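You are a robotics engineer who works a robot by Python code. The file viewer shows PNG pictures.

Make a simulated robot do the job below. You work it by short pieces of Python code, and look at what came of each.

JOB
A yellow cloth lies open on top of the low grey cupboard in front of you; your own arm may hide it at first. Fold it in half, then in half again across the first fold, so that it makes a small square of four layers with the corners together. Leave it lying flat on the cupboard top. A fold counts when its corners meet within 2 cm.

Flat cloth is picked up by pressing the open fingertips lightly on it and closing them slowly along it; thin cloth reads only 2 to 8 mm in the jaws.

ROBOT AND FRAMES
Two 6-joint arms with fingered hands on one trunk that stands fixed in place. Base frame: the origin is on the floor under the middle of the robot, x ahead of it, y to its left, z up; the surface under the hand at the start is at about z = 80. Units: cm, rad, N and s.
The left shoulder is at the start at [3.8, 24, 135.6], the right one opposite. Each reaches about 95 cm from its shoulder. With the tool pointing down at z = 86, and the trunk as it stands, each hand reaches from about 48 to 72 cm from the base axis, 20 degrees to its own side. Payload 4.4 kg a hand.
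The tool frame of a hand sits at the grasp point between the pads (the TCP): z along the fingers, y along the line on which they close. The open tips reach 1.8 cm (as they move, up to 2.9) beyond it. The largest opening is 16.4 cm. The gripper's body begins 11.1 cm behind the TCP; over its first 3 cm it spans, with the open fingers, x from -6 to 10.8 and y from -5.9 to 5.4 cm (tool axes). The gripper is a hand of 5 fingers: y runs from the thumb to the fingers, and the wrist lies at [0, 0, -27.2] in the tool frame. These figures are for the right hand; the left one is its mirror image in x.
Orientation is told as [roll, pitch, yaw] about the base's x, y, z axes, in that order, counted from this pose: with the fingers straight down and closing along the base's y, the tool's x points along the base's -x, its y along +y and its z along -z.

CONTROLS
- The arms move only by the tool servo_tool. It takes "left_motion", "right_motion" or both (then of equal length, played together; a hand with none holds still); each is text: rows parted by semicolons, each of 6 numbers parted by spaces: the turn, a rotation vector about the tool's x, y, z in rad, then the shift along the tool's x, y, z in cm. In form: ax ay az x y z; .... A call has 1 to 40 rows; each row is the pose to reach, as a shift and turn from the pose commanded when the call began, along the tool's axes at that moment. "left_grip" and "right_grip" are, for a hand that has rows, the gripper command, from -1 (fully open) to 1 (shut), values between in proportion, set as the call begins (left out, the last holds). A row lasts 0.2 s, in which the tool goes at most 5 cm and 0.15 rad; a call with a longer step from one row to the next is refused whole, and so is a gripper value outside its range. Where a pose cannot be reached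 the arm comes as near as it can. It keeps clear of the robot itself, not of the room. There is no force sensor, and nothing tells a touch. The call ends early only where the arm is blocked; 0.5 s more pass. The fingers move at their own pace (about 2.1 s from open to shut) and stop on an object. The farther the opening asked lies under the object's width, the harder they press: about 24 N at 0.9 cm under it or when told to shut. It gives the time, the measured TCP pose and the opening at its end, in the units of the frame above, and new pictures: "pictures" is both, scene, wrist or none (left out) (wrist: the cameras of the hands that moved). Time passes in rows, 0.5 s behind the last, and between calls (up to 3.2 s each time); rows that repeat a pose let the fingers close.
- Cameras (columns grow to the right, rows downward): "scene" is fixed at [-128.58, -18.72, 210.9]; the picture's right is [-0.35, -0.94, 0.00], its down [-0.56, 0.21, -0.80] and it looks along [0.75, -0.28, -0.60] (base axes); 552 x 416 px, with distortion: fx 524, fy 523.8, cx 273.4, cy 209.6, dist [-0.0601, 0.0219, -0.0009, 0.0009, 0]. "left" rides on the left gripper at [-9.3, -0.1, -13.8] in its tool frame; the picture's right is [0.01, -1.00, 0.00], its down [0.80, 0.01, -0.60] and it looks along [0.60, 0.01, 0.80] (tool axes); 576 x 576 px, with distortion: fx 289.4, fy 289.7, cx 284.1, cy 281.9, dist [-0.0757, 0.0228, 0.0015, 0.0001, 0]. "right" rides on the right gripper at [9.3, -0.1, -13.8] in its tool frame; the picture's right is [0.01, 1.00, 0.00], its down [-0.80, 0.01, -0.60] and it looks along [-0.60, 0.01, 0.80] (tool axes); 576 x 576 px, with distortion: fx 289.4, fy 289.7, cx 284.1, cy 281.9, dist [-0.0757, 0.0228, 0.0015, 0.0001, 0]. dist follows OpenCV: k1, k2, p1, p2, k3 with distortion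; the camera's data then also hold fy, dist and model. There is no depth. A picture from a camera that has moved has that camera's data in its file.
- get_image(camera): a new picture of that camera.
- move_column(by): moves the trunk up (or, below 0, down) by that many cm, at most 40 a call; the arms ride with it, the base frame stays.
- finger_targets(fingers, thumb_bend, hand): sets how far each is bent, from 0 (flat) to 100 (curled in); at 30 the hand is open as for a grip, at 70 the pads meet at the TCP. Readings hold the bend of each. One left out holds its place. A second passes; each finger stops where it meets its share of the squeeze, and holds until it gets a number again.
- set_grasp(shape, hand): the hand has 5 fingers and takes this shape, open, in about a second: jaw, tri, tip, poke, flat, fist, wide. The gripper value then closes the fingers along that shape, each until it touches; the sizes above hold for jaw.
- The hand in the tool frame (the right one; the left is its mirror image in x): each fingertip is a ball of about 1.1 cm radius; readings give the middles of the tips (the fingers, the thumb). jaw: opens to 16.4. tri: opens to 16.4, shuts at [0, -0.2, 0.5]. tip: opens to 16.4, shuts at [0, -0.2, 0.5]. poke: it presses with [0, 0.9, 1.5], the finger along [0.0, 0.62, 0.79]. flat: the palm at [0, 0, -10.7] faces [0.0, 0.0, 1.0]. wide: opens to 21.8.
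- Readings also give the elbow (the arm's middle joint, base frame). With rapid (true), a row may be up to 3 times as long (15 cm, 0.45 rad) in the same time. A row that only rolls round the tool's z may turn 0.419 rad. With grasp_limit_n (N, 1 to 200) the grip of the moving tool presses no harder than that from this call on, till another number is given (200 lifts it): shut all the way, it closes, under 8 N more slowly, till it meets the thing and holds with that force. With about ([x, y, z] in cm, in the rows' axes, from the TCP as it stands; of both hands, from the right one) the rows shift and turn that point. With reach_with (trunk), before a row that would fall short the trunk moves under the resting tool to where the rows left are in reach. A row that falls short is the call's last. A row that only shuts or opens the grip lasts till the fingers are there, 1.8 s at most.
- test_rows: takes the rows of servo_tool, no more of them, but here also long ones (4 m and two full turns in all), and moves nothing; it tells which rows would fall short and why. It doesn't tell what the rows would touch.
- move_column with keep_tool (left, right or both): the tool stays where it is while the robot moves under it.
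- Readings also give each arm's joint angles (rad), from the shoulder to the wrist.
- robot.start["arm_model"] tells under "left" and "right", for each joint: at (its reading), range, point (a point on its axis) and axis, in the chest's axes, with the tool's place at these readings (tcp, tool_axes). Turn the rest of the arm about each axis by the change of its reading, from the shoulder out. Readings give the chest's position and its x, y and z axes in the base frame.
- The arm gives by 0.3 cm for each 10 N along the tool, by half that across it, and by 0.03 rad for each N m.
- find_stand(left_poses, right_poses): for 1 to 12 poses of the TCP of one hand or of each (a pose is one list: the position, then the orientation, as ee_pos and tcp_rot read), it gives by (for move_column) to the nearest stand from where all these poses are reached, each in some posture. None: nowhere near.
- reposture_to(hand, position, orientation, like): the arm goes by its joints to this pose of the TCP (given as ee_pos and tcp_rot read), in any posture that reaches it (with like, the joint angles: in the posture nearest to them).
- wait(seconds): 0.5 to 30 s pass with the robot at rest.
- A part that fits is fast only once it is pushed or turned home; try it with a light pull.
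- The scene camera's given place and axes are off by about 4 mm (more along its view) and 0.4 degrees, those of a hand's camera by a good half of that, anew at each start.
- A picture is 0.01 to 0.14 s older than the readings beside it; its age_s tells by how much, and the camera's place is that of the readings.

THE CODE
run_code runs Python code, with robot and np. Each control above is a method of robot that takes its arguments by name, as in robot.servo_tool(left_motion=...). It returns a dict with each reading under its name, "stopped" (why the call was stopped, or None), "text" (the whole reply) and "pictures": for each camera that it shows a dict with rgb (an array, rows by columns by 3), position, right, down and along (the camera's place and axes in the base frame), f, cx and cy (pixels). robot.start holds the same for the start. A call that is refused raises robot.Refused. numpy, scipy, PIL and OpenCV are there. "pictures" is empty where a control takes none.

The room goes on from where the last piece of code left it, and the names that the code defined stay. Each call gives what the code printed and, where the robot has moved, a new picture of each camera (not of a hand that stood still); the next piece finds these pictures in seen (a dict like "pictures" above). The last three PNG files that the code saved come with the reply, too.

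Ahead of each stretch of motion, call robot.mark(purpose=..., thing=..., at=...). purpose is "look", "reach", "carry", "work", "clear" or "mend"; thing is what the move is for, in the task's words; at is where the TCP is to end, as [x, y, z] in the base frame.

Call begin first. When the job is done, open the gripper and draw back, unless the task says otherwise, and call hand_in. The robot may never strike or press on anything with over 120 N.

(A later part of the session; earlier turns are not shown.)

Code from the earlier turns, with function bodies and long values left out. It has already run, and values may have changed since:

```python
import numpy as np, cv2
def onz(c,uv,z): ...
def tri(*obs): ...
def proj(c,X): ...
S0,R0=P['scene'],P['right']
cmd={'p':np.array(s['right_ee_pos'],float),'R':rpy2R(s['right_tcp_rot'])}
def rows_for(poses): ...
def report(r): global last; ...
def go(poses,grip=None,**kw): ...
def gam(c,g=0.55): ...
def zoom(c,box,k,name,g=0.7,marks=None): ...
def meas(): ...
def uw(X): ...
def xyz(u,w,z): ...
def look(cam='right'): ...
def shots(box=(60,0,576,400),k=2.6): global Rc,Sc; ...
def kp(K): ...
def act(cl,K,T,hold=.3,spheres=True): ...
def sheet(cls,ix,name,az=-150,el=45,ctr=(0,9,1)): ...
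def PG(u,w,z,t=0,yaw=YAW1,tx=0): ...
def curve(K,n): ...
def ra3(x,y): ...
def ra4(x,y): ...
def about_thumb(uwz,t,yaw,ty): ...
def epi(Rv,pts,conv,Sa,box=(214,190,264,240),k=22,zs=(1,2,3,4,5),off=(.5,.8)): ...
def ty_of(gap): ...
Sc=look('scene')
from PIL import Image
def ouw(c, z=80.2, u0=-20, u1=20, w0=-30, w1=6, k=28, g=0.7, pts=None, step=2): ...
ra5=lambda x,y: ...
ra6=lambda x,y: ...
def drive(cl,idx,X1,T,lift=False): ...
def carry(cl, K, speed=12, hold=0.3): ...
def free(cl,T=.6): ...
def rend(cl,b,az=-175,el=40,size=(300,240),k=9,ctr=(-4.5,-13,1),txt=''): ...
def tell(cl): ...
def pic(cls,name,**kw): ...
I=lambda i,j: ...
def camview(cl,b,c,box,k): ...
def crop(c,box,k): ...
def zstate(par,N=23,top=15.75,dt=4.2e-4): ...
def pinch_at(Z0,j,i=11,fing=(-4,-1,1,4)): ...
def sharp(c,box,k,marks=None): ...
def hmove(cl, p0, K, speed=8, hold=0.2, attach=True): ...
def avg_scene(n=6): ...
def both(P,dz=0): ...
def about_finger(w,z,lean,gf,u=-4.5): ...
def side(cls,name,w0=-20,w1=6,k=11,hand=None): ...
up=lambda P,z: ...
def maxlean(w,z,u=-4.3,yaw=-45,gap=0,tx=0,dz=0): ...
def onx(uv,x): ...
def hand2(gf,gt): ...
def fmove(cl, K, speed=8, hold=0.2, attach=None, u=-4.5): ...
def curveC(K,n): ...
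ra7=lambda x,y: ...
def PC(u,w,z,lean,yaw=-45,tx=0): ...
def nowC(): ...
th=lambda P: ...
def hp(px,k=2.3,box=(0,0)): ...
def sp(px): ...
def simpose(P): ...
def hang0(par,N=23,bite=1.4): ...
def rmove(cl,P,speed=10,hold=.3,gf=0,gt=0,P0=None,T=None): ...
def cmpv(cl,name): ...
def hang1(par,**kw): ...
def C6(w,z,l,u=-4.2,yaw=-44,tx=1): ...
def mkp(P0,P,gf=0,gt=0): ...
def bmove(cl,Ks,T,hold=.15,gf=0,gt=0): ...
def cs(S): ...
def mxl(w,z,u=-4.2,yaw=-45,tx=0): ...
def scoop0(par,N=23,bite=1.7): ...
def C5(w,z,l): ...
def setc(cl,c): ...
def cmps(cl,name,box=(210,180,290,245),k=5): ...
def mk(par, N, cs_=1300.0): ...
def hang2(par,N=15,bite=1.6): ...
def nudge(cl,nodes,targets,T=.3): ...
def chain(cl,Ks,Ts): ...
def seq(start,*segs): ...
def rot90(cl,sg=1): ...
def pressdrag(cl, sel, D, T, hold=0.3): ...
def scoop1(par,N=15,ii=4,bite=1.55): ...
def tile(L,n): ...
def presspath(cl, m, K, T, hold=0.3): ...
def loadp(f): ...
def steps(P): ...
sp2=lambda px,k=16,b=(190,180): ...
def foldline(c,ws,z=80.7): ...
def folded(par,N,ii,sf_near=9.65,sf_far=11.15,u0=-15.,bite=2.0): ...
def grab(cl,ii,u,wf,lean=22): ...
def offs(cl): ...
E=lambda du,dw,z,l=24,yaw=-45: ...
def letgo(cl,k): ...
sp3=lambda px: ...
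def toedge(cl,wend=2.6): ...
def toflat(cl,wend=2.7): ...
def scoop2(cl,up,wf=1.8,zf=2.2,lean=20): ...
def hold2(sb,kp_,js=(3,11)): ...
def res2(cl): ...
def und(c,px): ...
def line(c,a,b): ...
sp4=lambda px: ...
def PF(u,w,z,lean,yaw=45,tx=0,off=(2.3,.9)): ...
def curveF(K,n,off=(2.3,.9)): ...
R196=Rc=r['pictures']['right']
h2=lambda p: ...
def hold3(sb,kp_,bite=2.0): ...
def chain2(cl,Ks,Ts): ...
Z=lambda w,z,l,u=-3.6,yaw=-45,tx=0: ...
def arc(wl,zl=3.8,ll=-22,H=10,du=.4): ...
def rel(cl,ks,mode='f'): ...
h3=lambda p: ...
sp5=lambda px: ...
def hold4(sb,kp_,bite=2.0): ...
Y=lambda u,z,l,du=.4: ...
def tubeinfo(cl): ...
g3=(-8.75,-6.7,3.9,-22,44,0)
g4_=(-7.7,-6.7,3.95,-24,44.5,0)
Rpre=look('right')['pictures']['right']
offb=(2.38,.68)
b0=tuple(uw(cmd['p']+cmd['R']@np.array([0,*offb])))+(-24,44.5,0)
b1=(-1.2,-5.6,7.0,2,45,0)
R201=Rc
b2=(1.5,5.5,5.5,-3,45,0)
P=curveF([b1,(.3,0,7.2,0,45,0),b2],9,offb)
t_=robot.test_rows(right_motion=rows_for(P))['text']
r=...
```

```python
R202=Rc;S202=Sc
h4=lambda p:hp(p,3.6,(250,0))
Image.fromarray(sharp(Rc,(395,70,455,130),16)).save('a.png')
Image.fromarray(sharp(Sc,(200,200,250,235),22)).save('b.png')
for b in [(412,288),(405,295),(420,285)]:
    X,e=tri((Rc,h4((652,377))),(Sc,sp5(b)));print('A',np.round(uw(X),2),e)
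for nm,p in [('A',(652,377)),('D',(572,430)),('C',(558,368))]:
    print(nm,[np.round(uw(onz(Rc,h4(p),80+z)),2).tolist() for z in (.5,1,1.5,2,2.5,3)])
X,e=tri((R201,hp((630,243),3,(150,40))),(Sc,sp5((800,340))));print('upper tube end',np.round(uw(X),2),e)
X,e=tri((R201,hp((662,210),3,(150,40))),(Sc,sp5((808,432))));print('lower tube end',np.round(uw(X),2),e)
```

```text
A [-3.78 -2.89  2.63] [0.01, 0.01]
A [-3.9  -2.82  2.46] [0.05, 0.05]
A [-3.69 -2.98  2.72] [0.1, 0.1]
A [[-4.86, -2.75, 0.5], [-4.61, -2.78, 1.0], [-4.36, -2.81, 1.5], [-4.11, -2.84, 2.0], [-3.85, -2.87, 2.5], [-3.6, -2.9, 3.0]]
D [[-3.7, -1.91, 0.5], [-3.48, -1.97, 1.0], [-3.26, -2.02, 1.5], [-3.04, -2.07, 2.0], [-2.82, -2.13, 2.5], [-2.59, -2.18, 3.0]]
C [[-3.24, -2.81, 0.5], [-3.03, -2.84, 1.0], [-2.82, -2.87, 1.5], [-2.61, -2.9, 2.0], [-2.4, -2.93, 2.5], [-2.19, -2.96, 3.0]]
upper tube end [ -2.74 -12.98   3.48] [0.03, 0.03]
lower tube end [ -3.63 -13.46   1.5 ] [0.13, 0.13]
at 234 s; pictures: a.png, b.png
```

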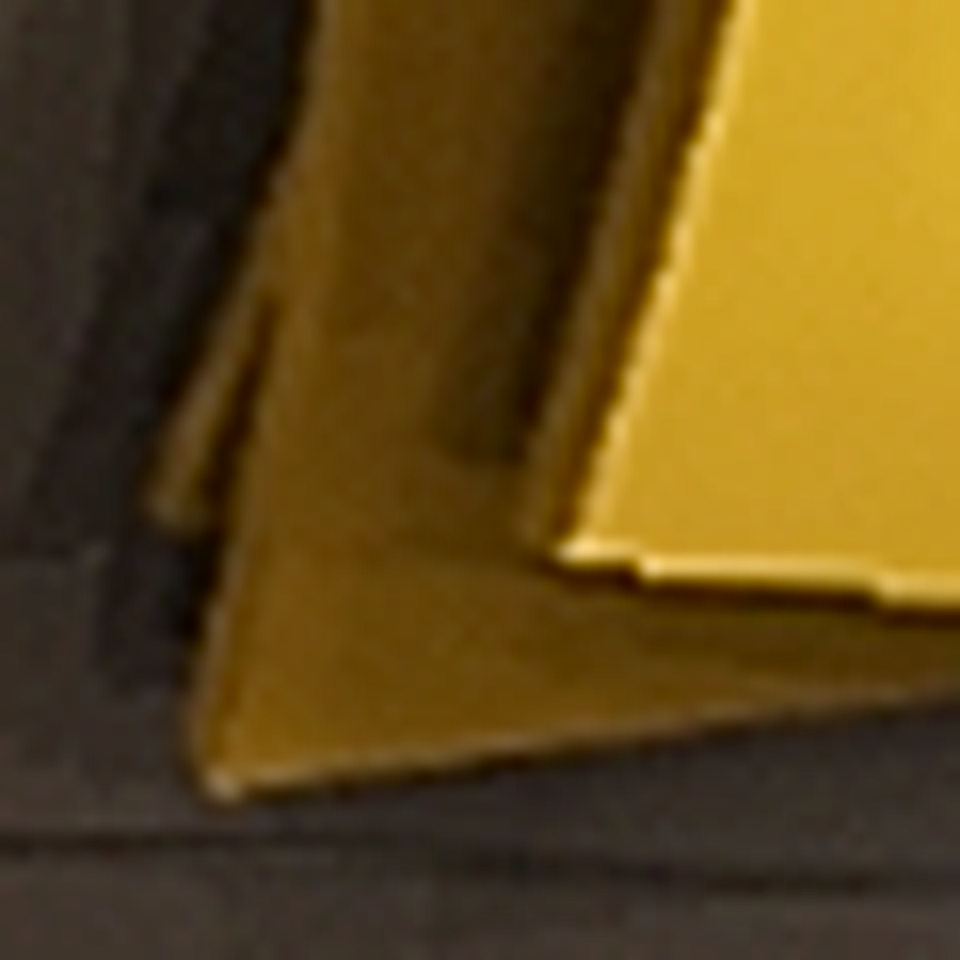

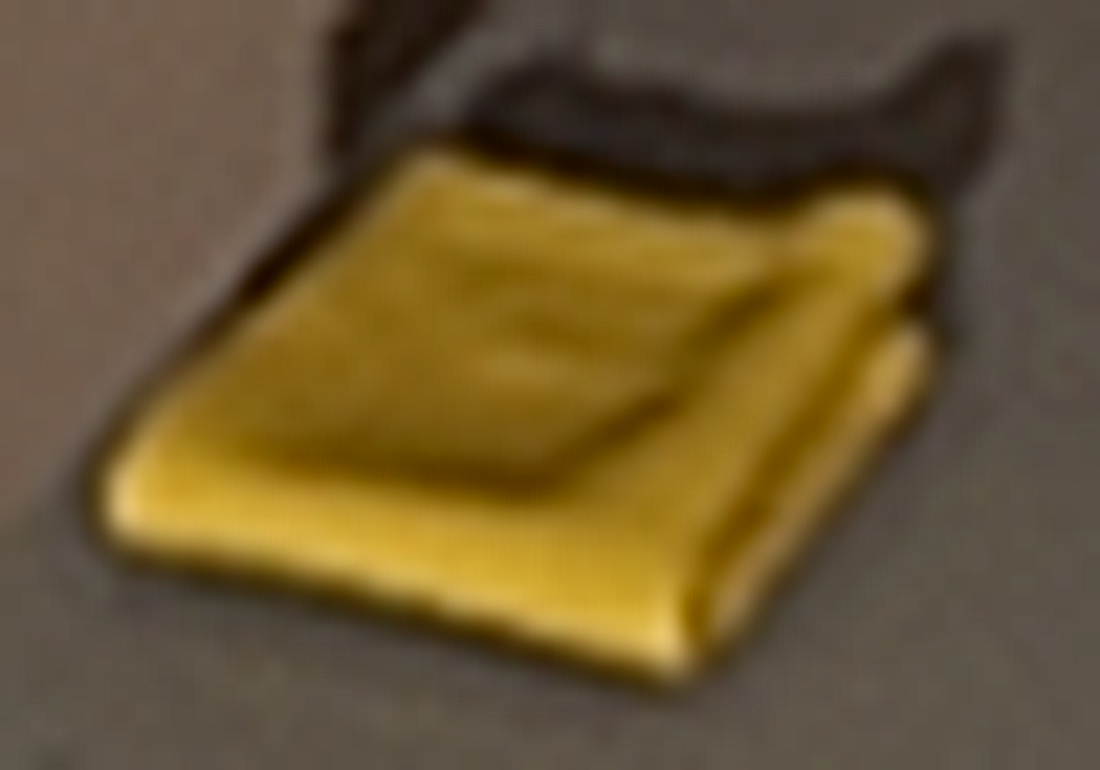

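```python
offb=(2.47,.6)
b2=tuple(uw(cmd['p']+cmd['R']@np.array([0,*offb])))+(-3,45,0)
b3=(-4.1,-4.55,2.45,5,45,0)
P=curveF([b2,(-2.3,-1.2,6.0,2,45,0),(-4.05,-4.45,4.6,5,45,0),b3],14,offb)
print(steps(P));t_=robot.test_rows(right_motion=rows_for(P))['text'];print(t_)
if t_.startswith('every row'):
    robot.mark(purpose='work',thing='yellow cloth',at=np.round(P[-1][0],1).tolist())
    r=go(P)
    print(np.round([uw(meas()[0]+meas()[1]@np.array(t)) for t in r['right_fingertips']],2))
    shots((130,40,530,380),3)
    Image.fromarray(sharp(Sc,(195,190,260,245),17)).save('b.png')
```

```text
(np.float64(1.41), 0.02)
every row is in reach
right fingertips at the last pose, as now bent (base frame): [[38.0, -62.3, 82.2], [40.1, -60.2, 82.2], [42.0, -58.2, 82.2], [44.1, -56.2, 82.2], [44.1, -62.2, 82.9]]
t 236.9 stopped None pos [ 42.72 -60.89  83.22] err [-0.1  -0.04 -0.04] rot err [ 0.16  0.26 -0.29] gap 4.61 bend [63.0, 67.0]
 tips [[4.27, 2.44, 0.6], [1.43, 2.49, 0.66], [-1.39, 2.5, 0.55], [-4.36, 2.45, 0.55], [-0.1, -1.8, 0.22]] q [0.108, 0.915, 0.0, 1.36, -2.29, 1.466, 0.649]
 tips world [[38.02, -62.25, 82.42], [39.99, -60.21, 82.35], [41.96, -58.19, 82.44], [44.09, -56.11, 82.43], [44.08, -62.09, 83.16]]
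[[-4.09 -8.93  2.42]
 [-4.15 -6.09  2.35]
 [-4.18 -3.27  2.44]
 [-4.15 -0.3   2.43]
 [ 0.08 -4.54  3.16]]
at 237 s; pictures: scene, right, a.png, b.png
```

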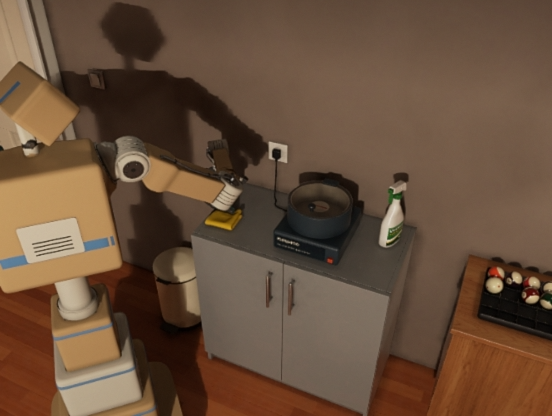

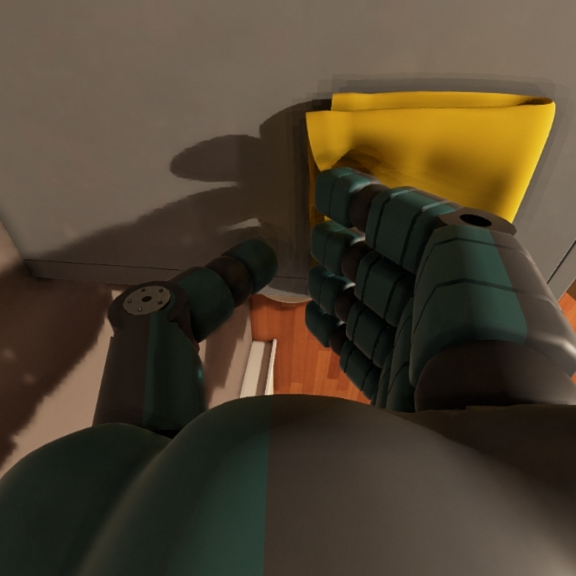

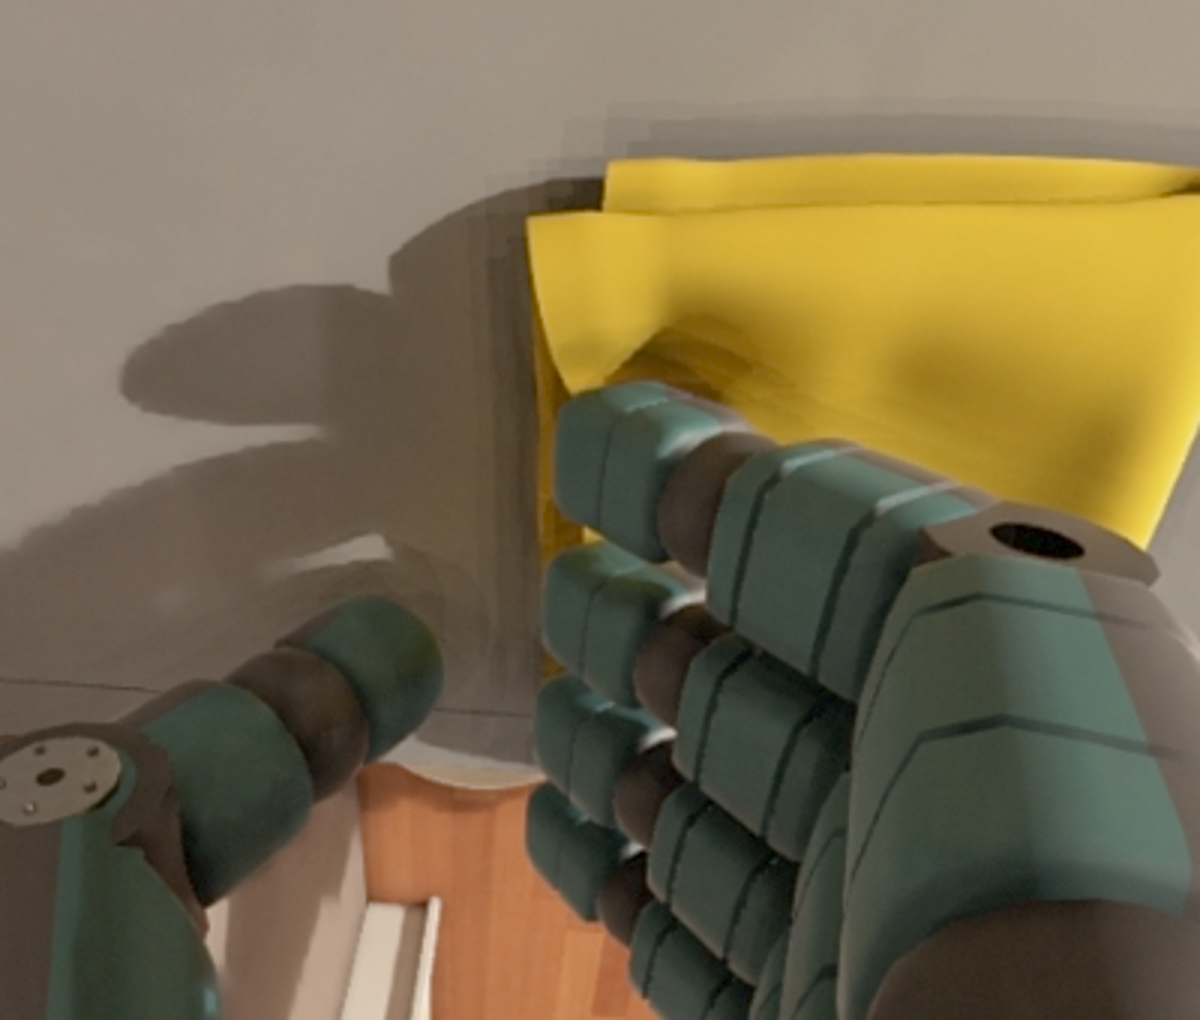

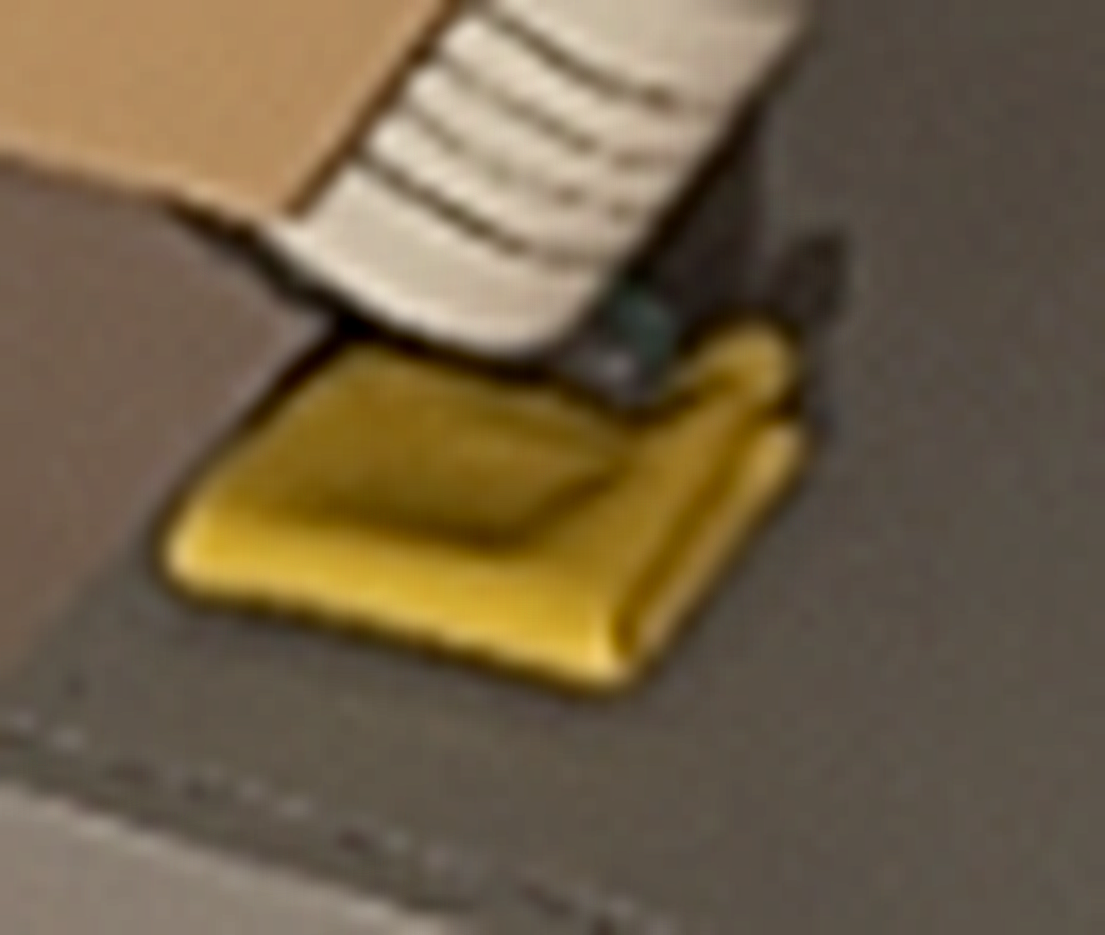

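```python
R203=Rc
qn=np.array(last['right_joint angles'])
print([(w,z,mxl(w,z,3,-40)) for w,z in [(8,3),(11,3),(11,6),(14,6)]])
b4=(-4.0,-4.2,6.3,5,44,0)
P1=curveF([b3,(-4.1,-4.55,4.4,5,45,0),b4],5,offb)
b5=(2.5,13,4.0,9,-35,0)
P2=curveF([b4,(-2.8,0,8.0,6,25,0),(0,7.5,7,8,-10,0),b5],16,offb)
print(steps(P1+P2));print(robot.test_rows(right_motion=rows_for(P1+P2))['text'])
for p,R in P2: print(np.round(uw(p+R@np.array([0,9.3,1.5])),1),np.round(uw(p+R@np.array([0,-9.6,1.])),1))
p,R=P2[-1];c=dict(Rc);c['position']=p+R@np.array([9.3,-.1,-13.8]);c['right']=R@np.array([.01,1,0]);c['down']=R@np.array([-.8,.01,-.6]);c['along']=R@np.array([-.6,.01,.8])
print(np.round(uw(c['position']),1),np.round(proj(c,[xyz(-3.5,-2.5,1),xyz(-14,-2.5,1),xyz(-3.5,-13,1)])))
```

```text
[(8, 3, (13, 'q5')), (11, 3, (11, 'q5')), (11, 6, (12, 'q5')), (14, 6, (10, 'q5'))]
(np.float64(1.27), 0.115)
every row is in reach
right fingertips at the last pose, as now bent (base frame): [[54.6, -49.0, 83.7], [57.0, -50.6, 83.8], [59.3, -52.2, 83.8], [61.7, -53.9, 83.8], [55.7, -54.9, 84.7]]
[-10.5  -3.1   5.2] [ 8.2 -4.4  7.4]
[-10.3  -1.9   5.6] [ 8.3 -4.3  7.9]
[-9.9 -0.4  6.1] [ 8.5 -4.3  8.4]
[-9.4  1.3  6.4] [ 8.5 -4.2  8.8]
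[-8.8  3.1  6.4] [ 8.5 -4.1  8.9]
[-8.   5.1  6.3] [ 8.4 -3.9  8.9]
[-7.1  7.1  6.1] [ 8.2 -3.7  8.8]
[-6.1  9.1  5.8] [ 7.8 -3.4  8.7]
[-5.  11.   5.5] [ 7.4 -2.9  8.5]
[-3.9 12.7  5.2] [ 6.9 -2.4  8.3]
[-2.9 14.3  4.8] [ 6.5 -1.8  8. ]
[-1.8 15.7  4.3] [ 6.  -1.2  7.5]
[-0.8 17.   3.6] [ 5.5 -0.5  7. ]
[ 0. 18.  3.] [5.2 0.1 6.4]
[ 0.8 18.9  2.5] [4.8 0.7 5.9]
[ 1.4 19.5  2. ] [4.6 1.2 5.5]
[-6.6 11.1 18.6] [[  95.   89.]
 [ -43. -413.]
 [ -78.   46.]]
at 237 s; pictures: scene
```

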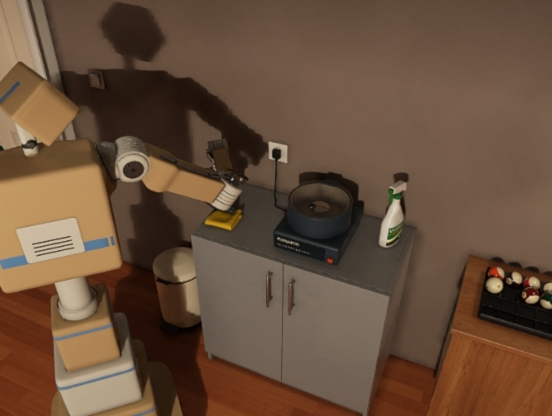

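```python
b4=(-4.05,-4.3,7.0,5,44,0)
P1=curveF([b3,(-4.1,-4.55,4.6,5,45,0),b4],5,offb)
b5=(-2.0,13,4.0,9,-40,0)
P2=curveF([b4,(-3.6,0,8.5,6,24,0),(-2.8,7.5,7.2,8,-13,0),b5],16,offb)
print(steps(P1+P2));t_=robot.test_rows(right_motion=rows_for(P1+P2))['text'];print(t_)
if t_.startswith('every row') and steps(P1+P2)[1]<.15:
    robot.mark(purpose='clear',thing='yellow cloth',at=np.round(P2[-1][0],1).tolist())
    r=go(P1)
    r=go(P2,grip=-1)
    shots((0,0,260,280),4.2)
    print('cam',np.round(uw(np.array(Rc['position'])),2))
    Image.fromarray(sharp(Sc,(195,190,260,245),17)).save('b.png')
```

```text
(np.float64(1.24), 0.122)
every row is in reach
right fingertips at the last pose, as now bent (base frame): [[51.7, -45.5, 83.7], [53.9, -47.4, 83.7], [56.0, -49.2, 83.7], [58.3, -51.0, 83.8], [52.3, -51.5, 84.7]]
t 239.0 stopped None pos [ 42.84 -60.89  87.55] err [-0.16 -0.15 -0.26] rot err [ 0.44  0.08 -0.41] gap 4.61 bend [63.0, 67.0]
 tips [[4.27, 2.44, 0.6], [1.43, 2.49, 0.66], [-1.39, 2.5, 0.55], [-4.36, 2.45, 0.55], [-0.1, -1.8, 0.22]] q [0.098, 0.998, 0.0, 1.45, -2.215, 1.518, 0.726]
 tips world [[38.13, -62.18, 86.73], [40.13, -60.17, 86.66], [42.13, -58.18, 86.76], [44.28, -56.14, 86.76], [44.18, -62.12, 87.5]]
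t 242.8 stopped None pos [ 53.44 -50.06  84.56] err [-0.06 -0.04 -0.42] rot err [ 0.22 -0.28  0.04] gap 16.31 bend [30.0, 30.0]
 tips [[4.33, 9.35, 0.75], [1.4, 9.34, 0.62], [-1.34, 9.33, 0.7], [-4.26, 9.33, 0.68], [0.04, -9.68, 0.24]] q [0.525, 0.579, 0.0, 1.107, -2.738, 1.754, 2.154]
 tips world [[55.99, -40.31, 82.3], [58.24, -42.18, 82.44], [60.32, -43.96, 82.38], [62.56, -45.83, 82.41], [47.24, -57.38, 85.87]]
cam [-11.47  11.77  18.27]
at 243 s; pictures: scene, right, a.png, b.png
```

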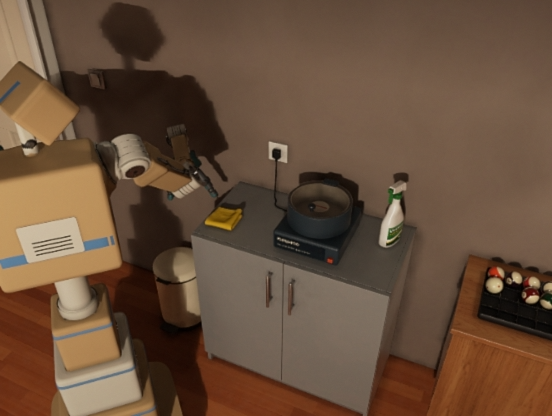

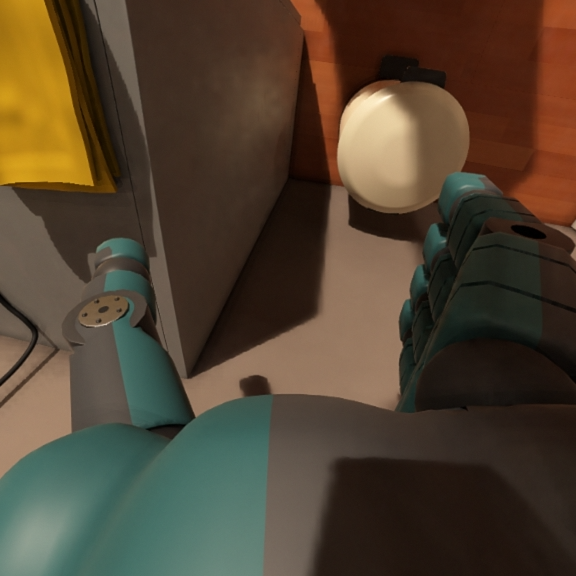

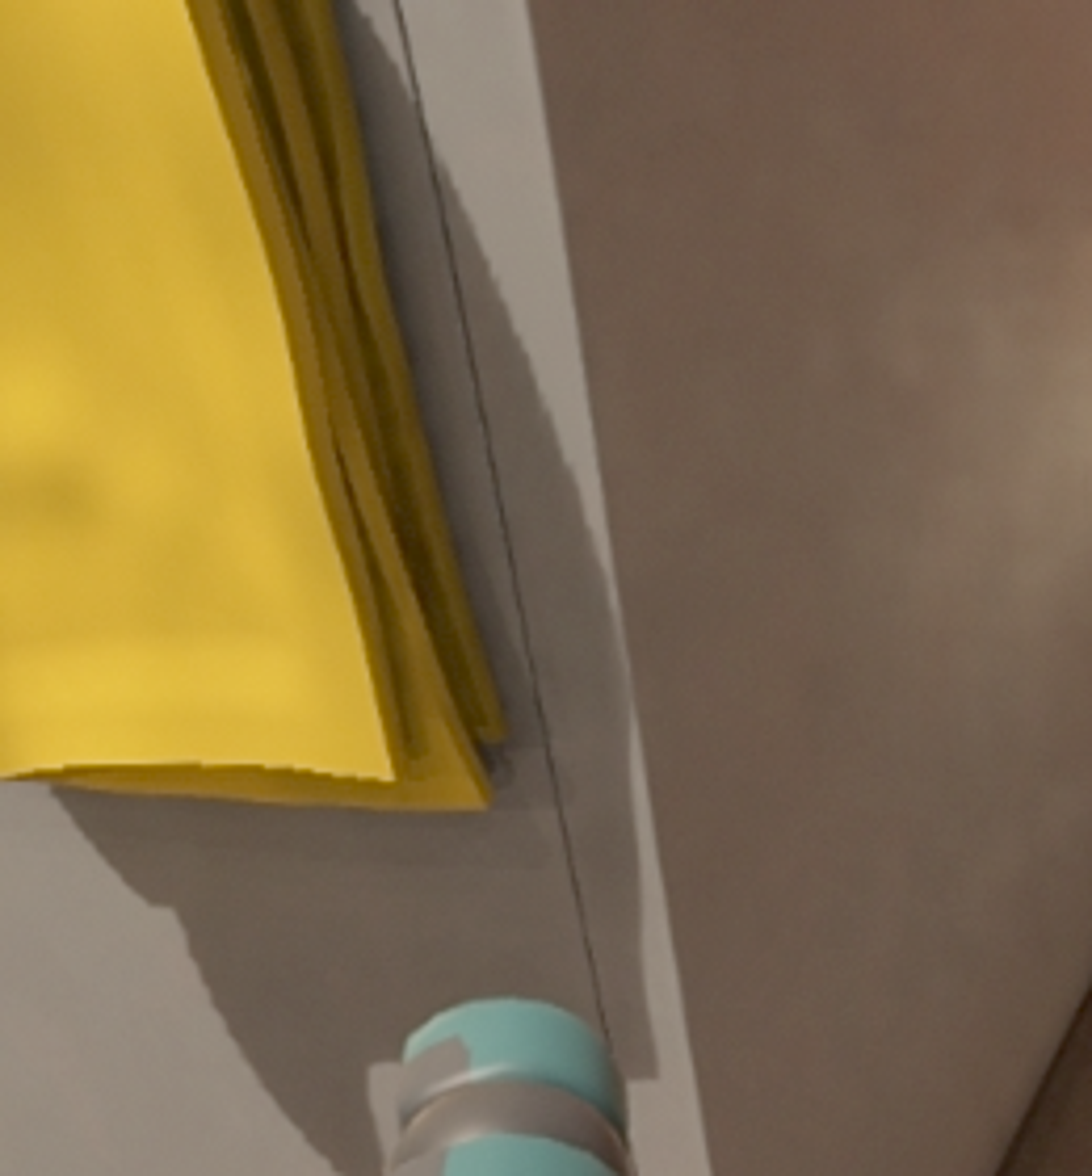

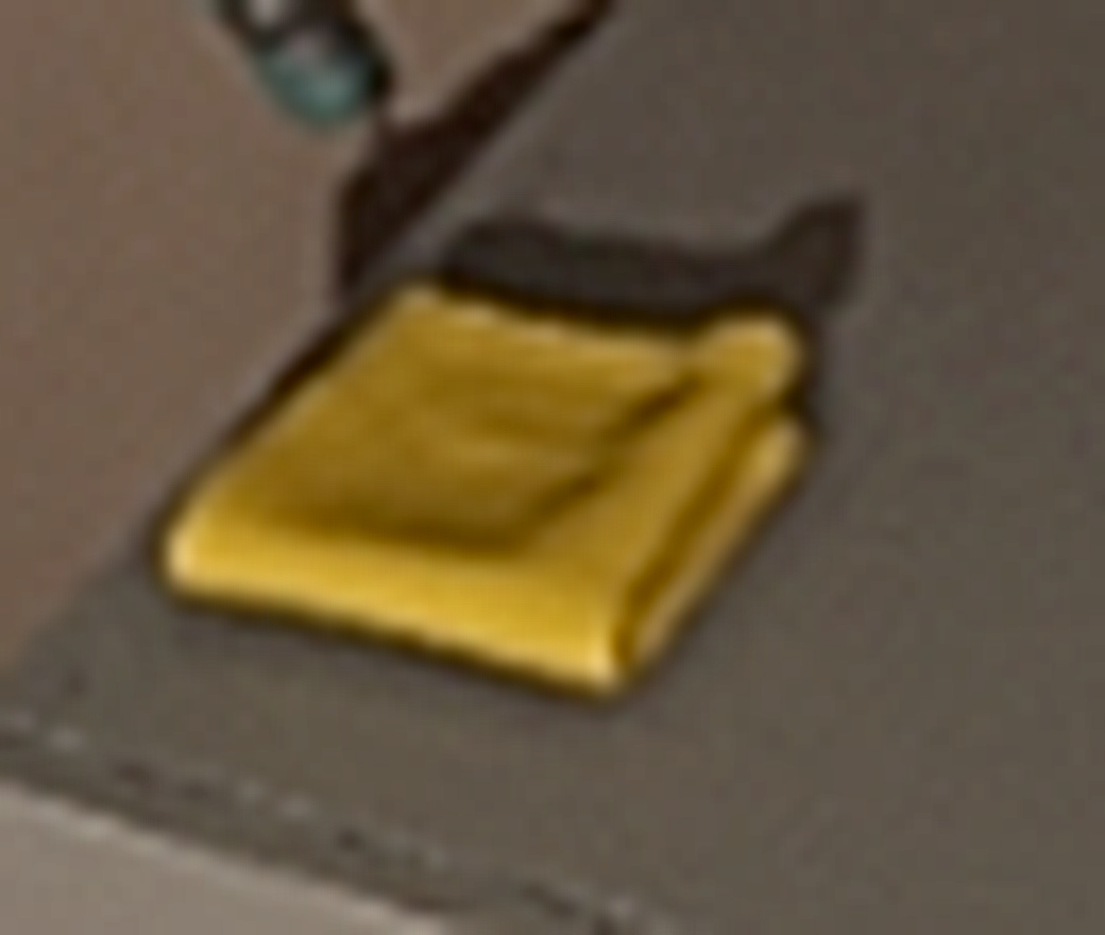

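```python
R204=Rc;S204=Sc
h5=lambda p:hp(p,4.2,(0,0))
Image.fromarray(sharp(Rc,(70,140,135,205),16)).save('a.png')
zoom(Rc,(30,0,135,205),5.4,'b.png',.45)
Q={}
for nm,a,b in [('Atop',hp((555,555),16,(395,70)),(395,779)),('Dtop',hp((225,795),16,(395,70)),(486,807))]:
    X,e=tri((R202,a),(Rc,h5(b)));Q[nm]=uw(X);print(nm,np.round(uw(X),2),e)
print('B bottom',[np.round(uw(onz(Rc,h5((507,738)),80+z)),2).tolist() for z in (0,.3)])
print('B top',[np.round(uw(onz(Rc,h5((495,742)),80+z)),2).tolist() for z in (.3,.5)])
print('table edge check',np.round(uw(onz(Rc,h5((660,880)),80)),2),np.round(uw(onz(R202,h4((560,548)),80)),2),np.round(uw(onz(Rc,h5((556,820)),80)),2),np.round(uw(onz(R202,h4((560,442)),80)),2))
d=np.abs(S204['rgb'].astype(float)-S202['rgb'])[205:232,203:246];print(d.mean())
Image.fromarray(np.hstack([sharp(S202,(208,200,232,220),22),sharp(S204,(208,200,232,220),22)])).save('c.png')
```

```text
Atop [-4.04 -2.87  2.03] [0.04, 0.04]
Dtop [-3.41 -2.    1.24] [0.03, 0.03]
B bottom [[-4.15, -2.29, 0.0], [-4.28, -2.06, 0.3]]
B top [[-4.18, -2.31, 0.3], [-4.26, -2.15, 0.5]]
table edge check [-1.94  0.13  0.  ] [-4.19  0.08  0.  ] [-2.79 -1.69  0.  ] [-3.76 -1.66  0.  ]
2.20183749641114
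at 243 s; pictures: a.png, b.png, c.png
```

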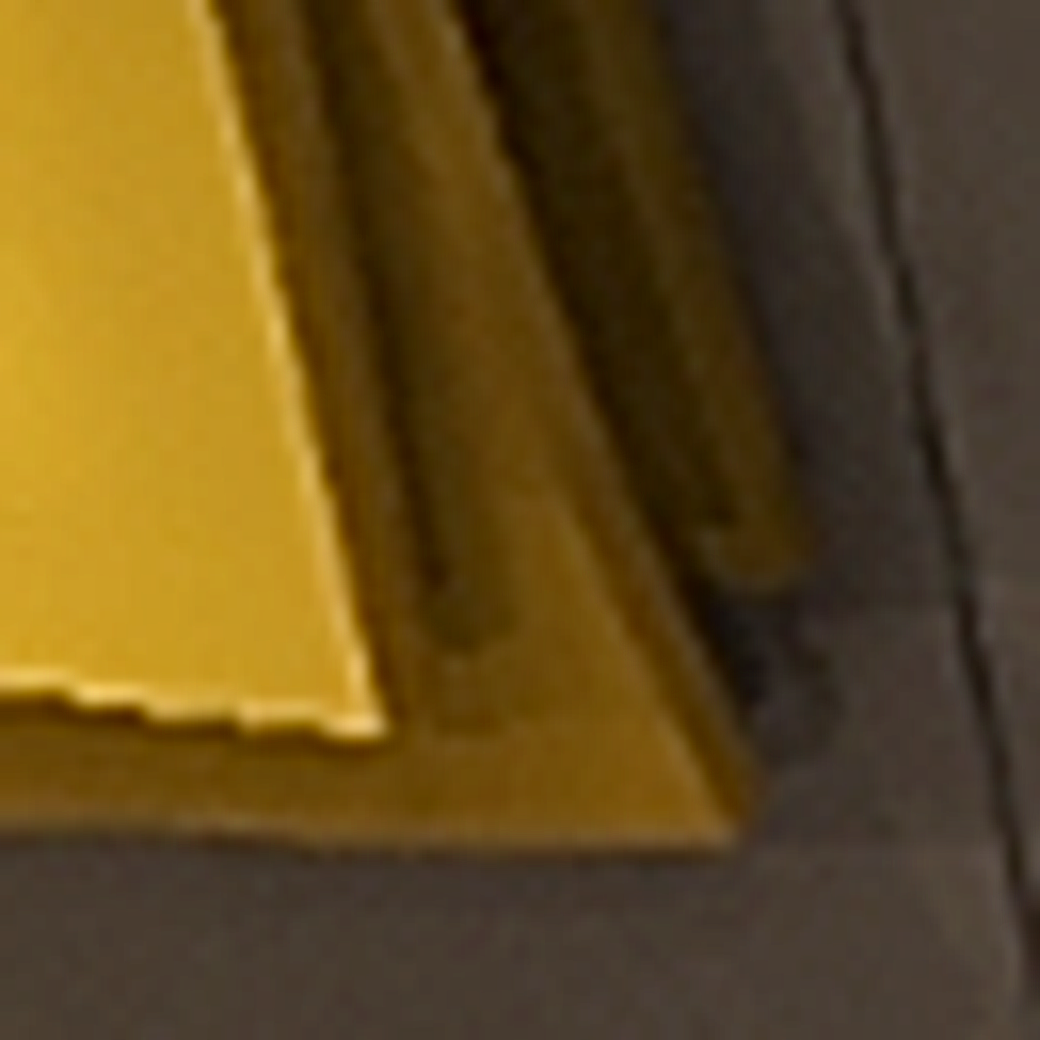

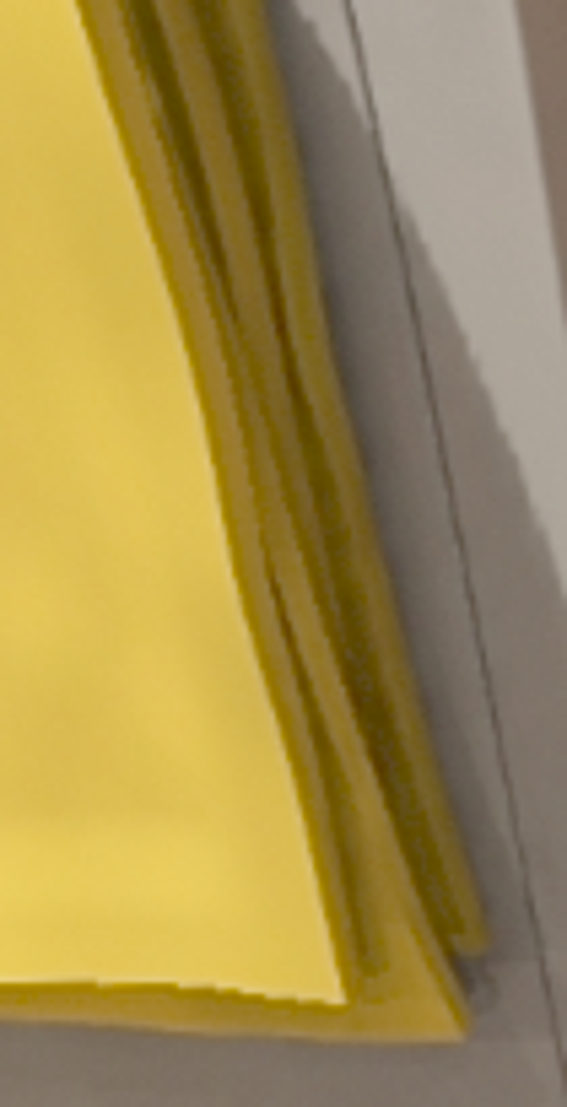

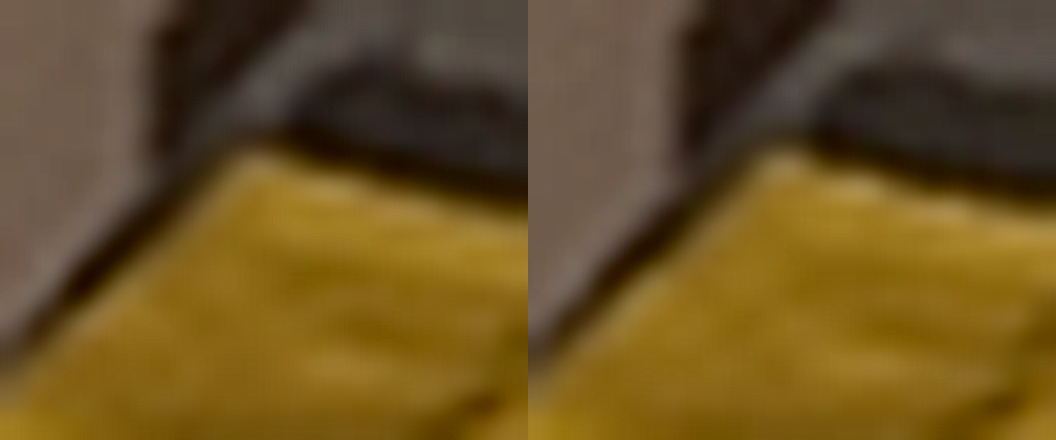

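```python
b6=(-9,21,16,0,-30,0)
P=curveF([b5,(-4.5,16,10.5,5,-36,0),b6],9,offb)
print(steps(P));t_=robot.test_rows(right_motion=rows_for(P))['text'];print(t_)
if t_.startswith('every row'):
    robot.mark(purpose='clear',thing='yellow cloth',at=np.round(P[-1][0],1).tolist())
    r=go(P)
Sc=look('scene')['pictures']['scene'];Rc=look('right')['pictures']['right']
S00=robot.start['pictures']['scene'] if 'scene' in robot.start.get('pictures',{}) else S0
f=lambda c:np.array(Image.fromarray(gam(c,.7)).crop((140,120,440,350)).resize((750,575),Image.LANCZOS))
Image.fromarray(np.hstack([f(S00),f(Sc)])).save('a.png')
Image.fromarray(sharp(Sc,(185,180,265,250),13)).save('b.png')
```

```text
(np.float64(2.1), 0.033)
every row is in reach
right fingertips at the last pose, as now bent (base frame): [[55.3, -29.6, 95.5], [57.8, -31.0, 95.5], [60.2, -32.4, 95.6], [62.7, -33.8, 95.6], [49.5, -48.2, 96.0]]
t 245.2 stopped None pos [ 54.38 -39.81  96.14] err [-0.1  -0.05 -0.46] rot err [-0.06 -0.34  0.08] gap 16.31 bend [30.0, 30.0]
 tips [[4.33, 9.35, 0.75], [1.4, 9.34, 0.62], [-1.34, 9.33, 0.7], [-4.26, 9.33, 0.68], [0.04, -9.68, 0.24]] q [0.534, 0.588, 0.0, 1.52, -2.532, 2.021, 2.232]
 tips world [[55.32, -29.55, 95.37], [57.85, -31.03, 95.52], [60.22, -32.41, 95.46], [62.75, -33.87, 95.49], [49.5, -48.17, 95.89]]
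at 245 s; pictures: scene, right, a.png, b.png
```

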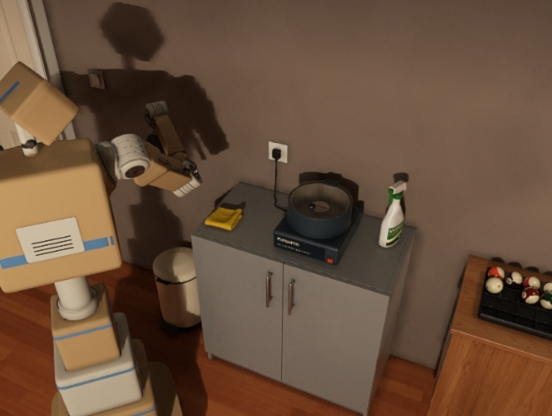

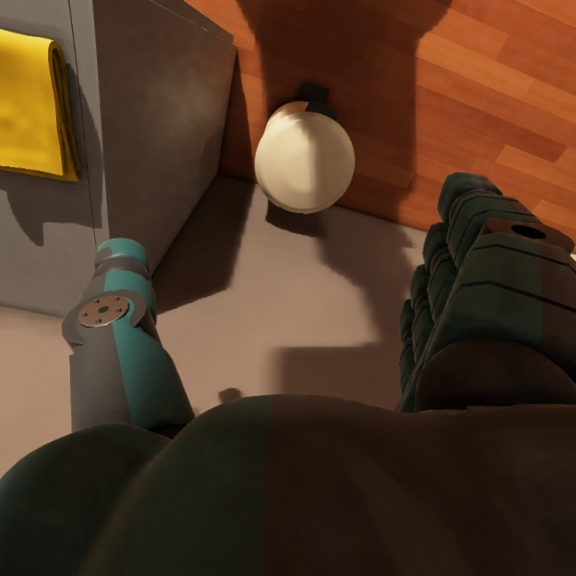

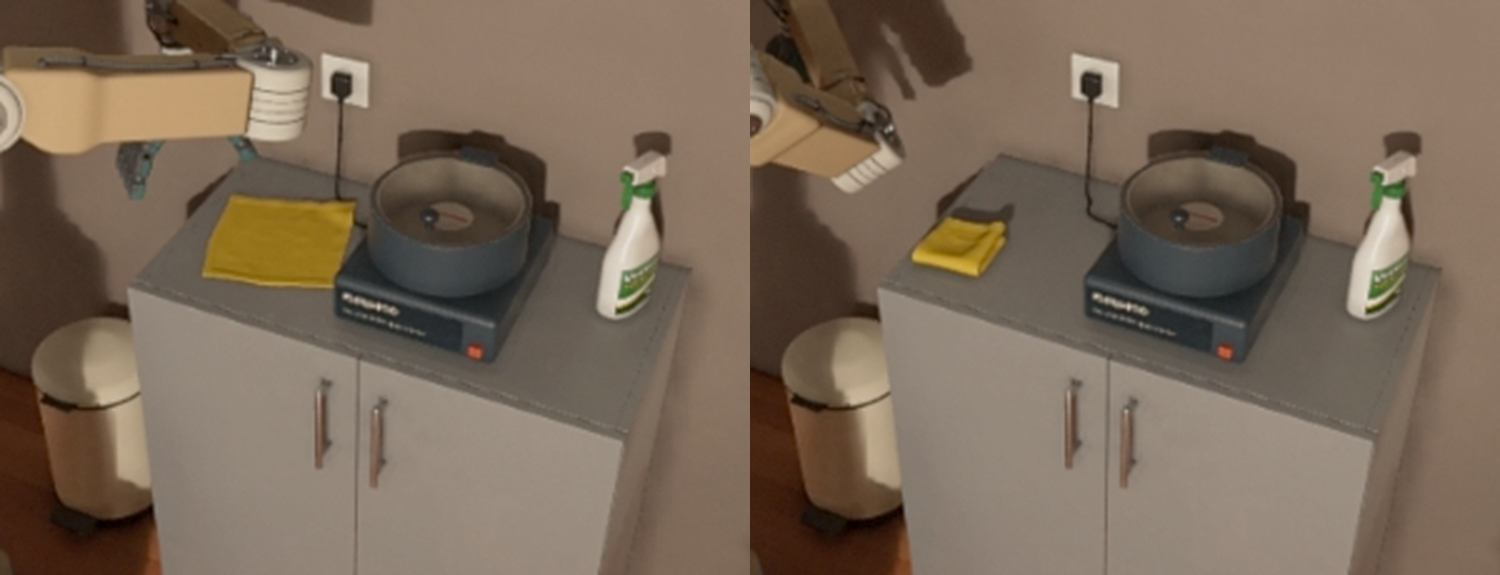

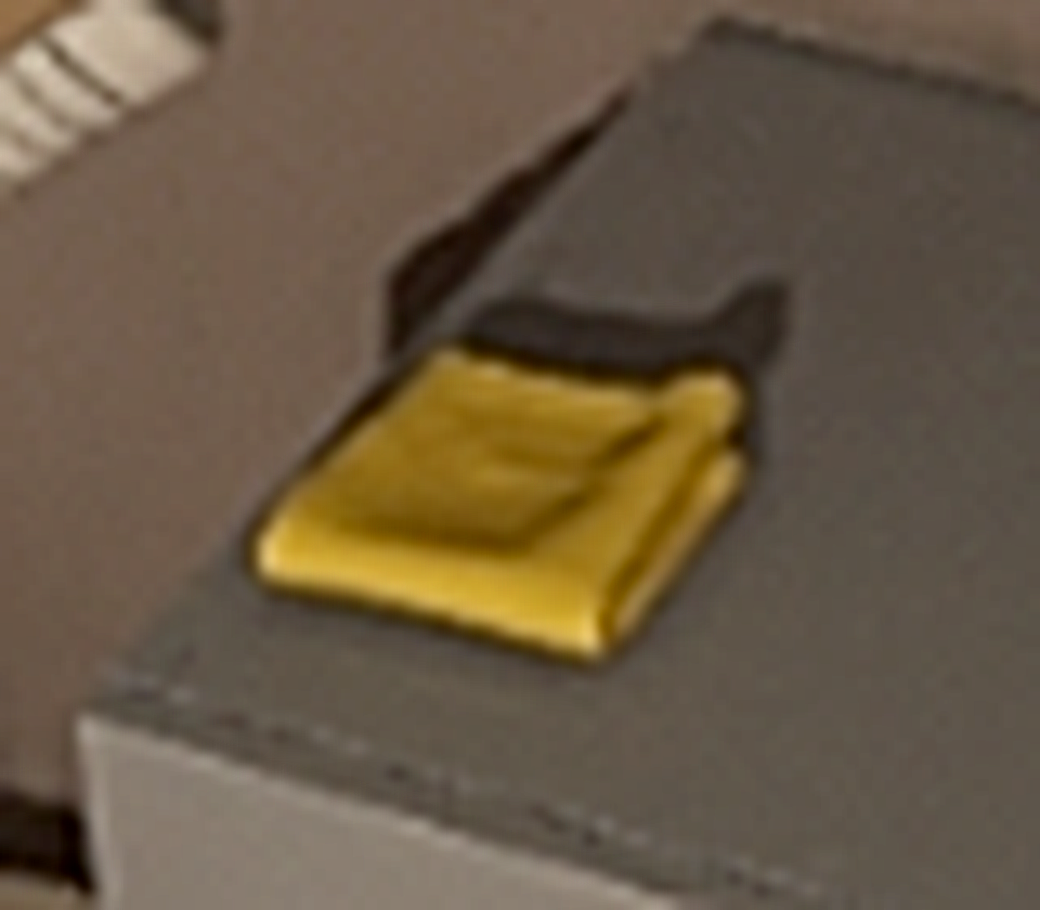

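Request:
hand_in()

```text
Handed in.
```

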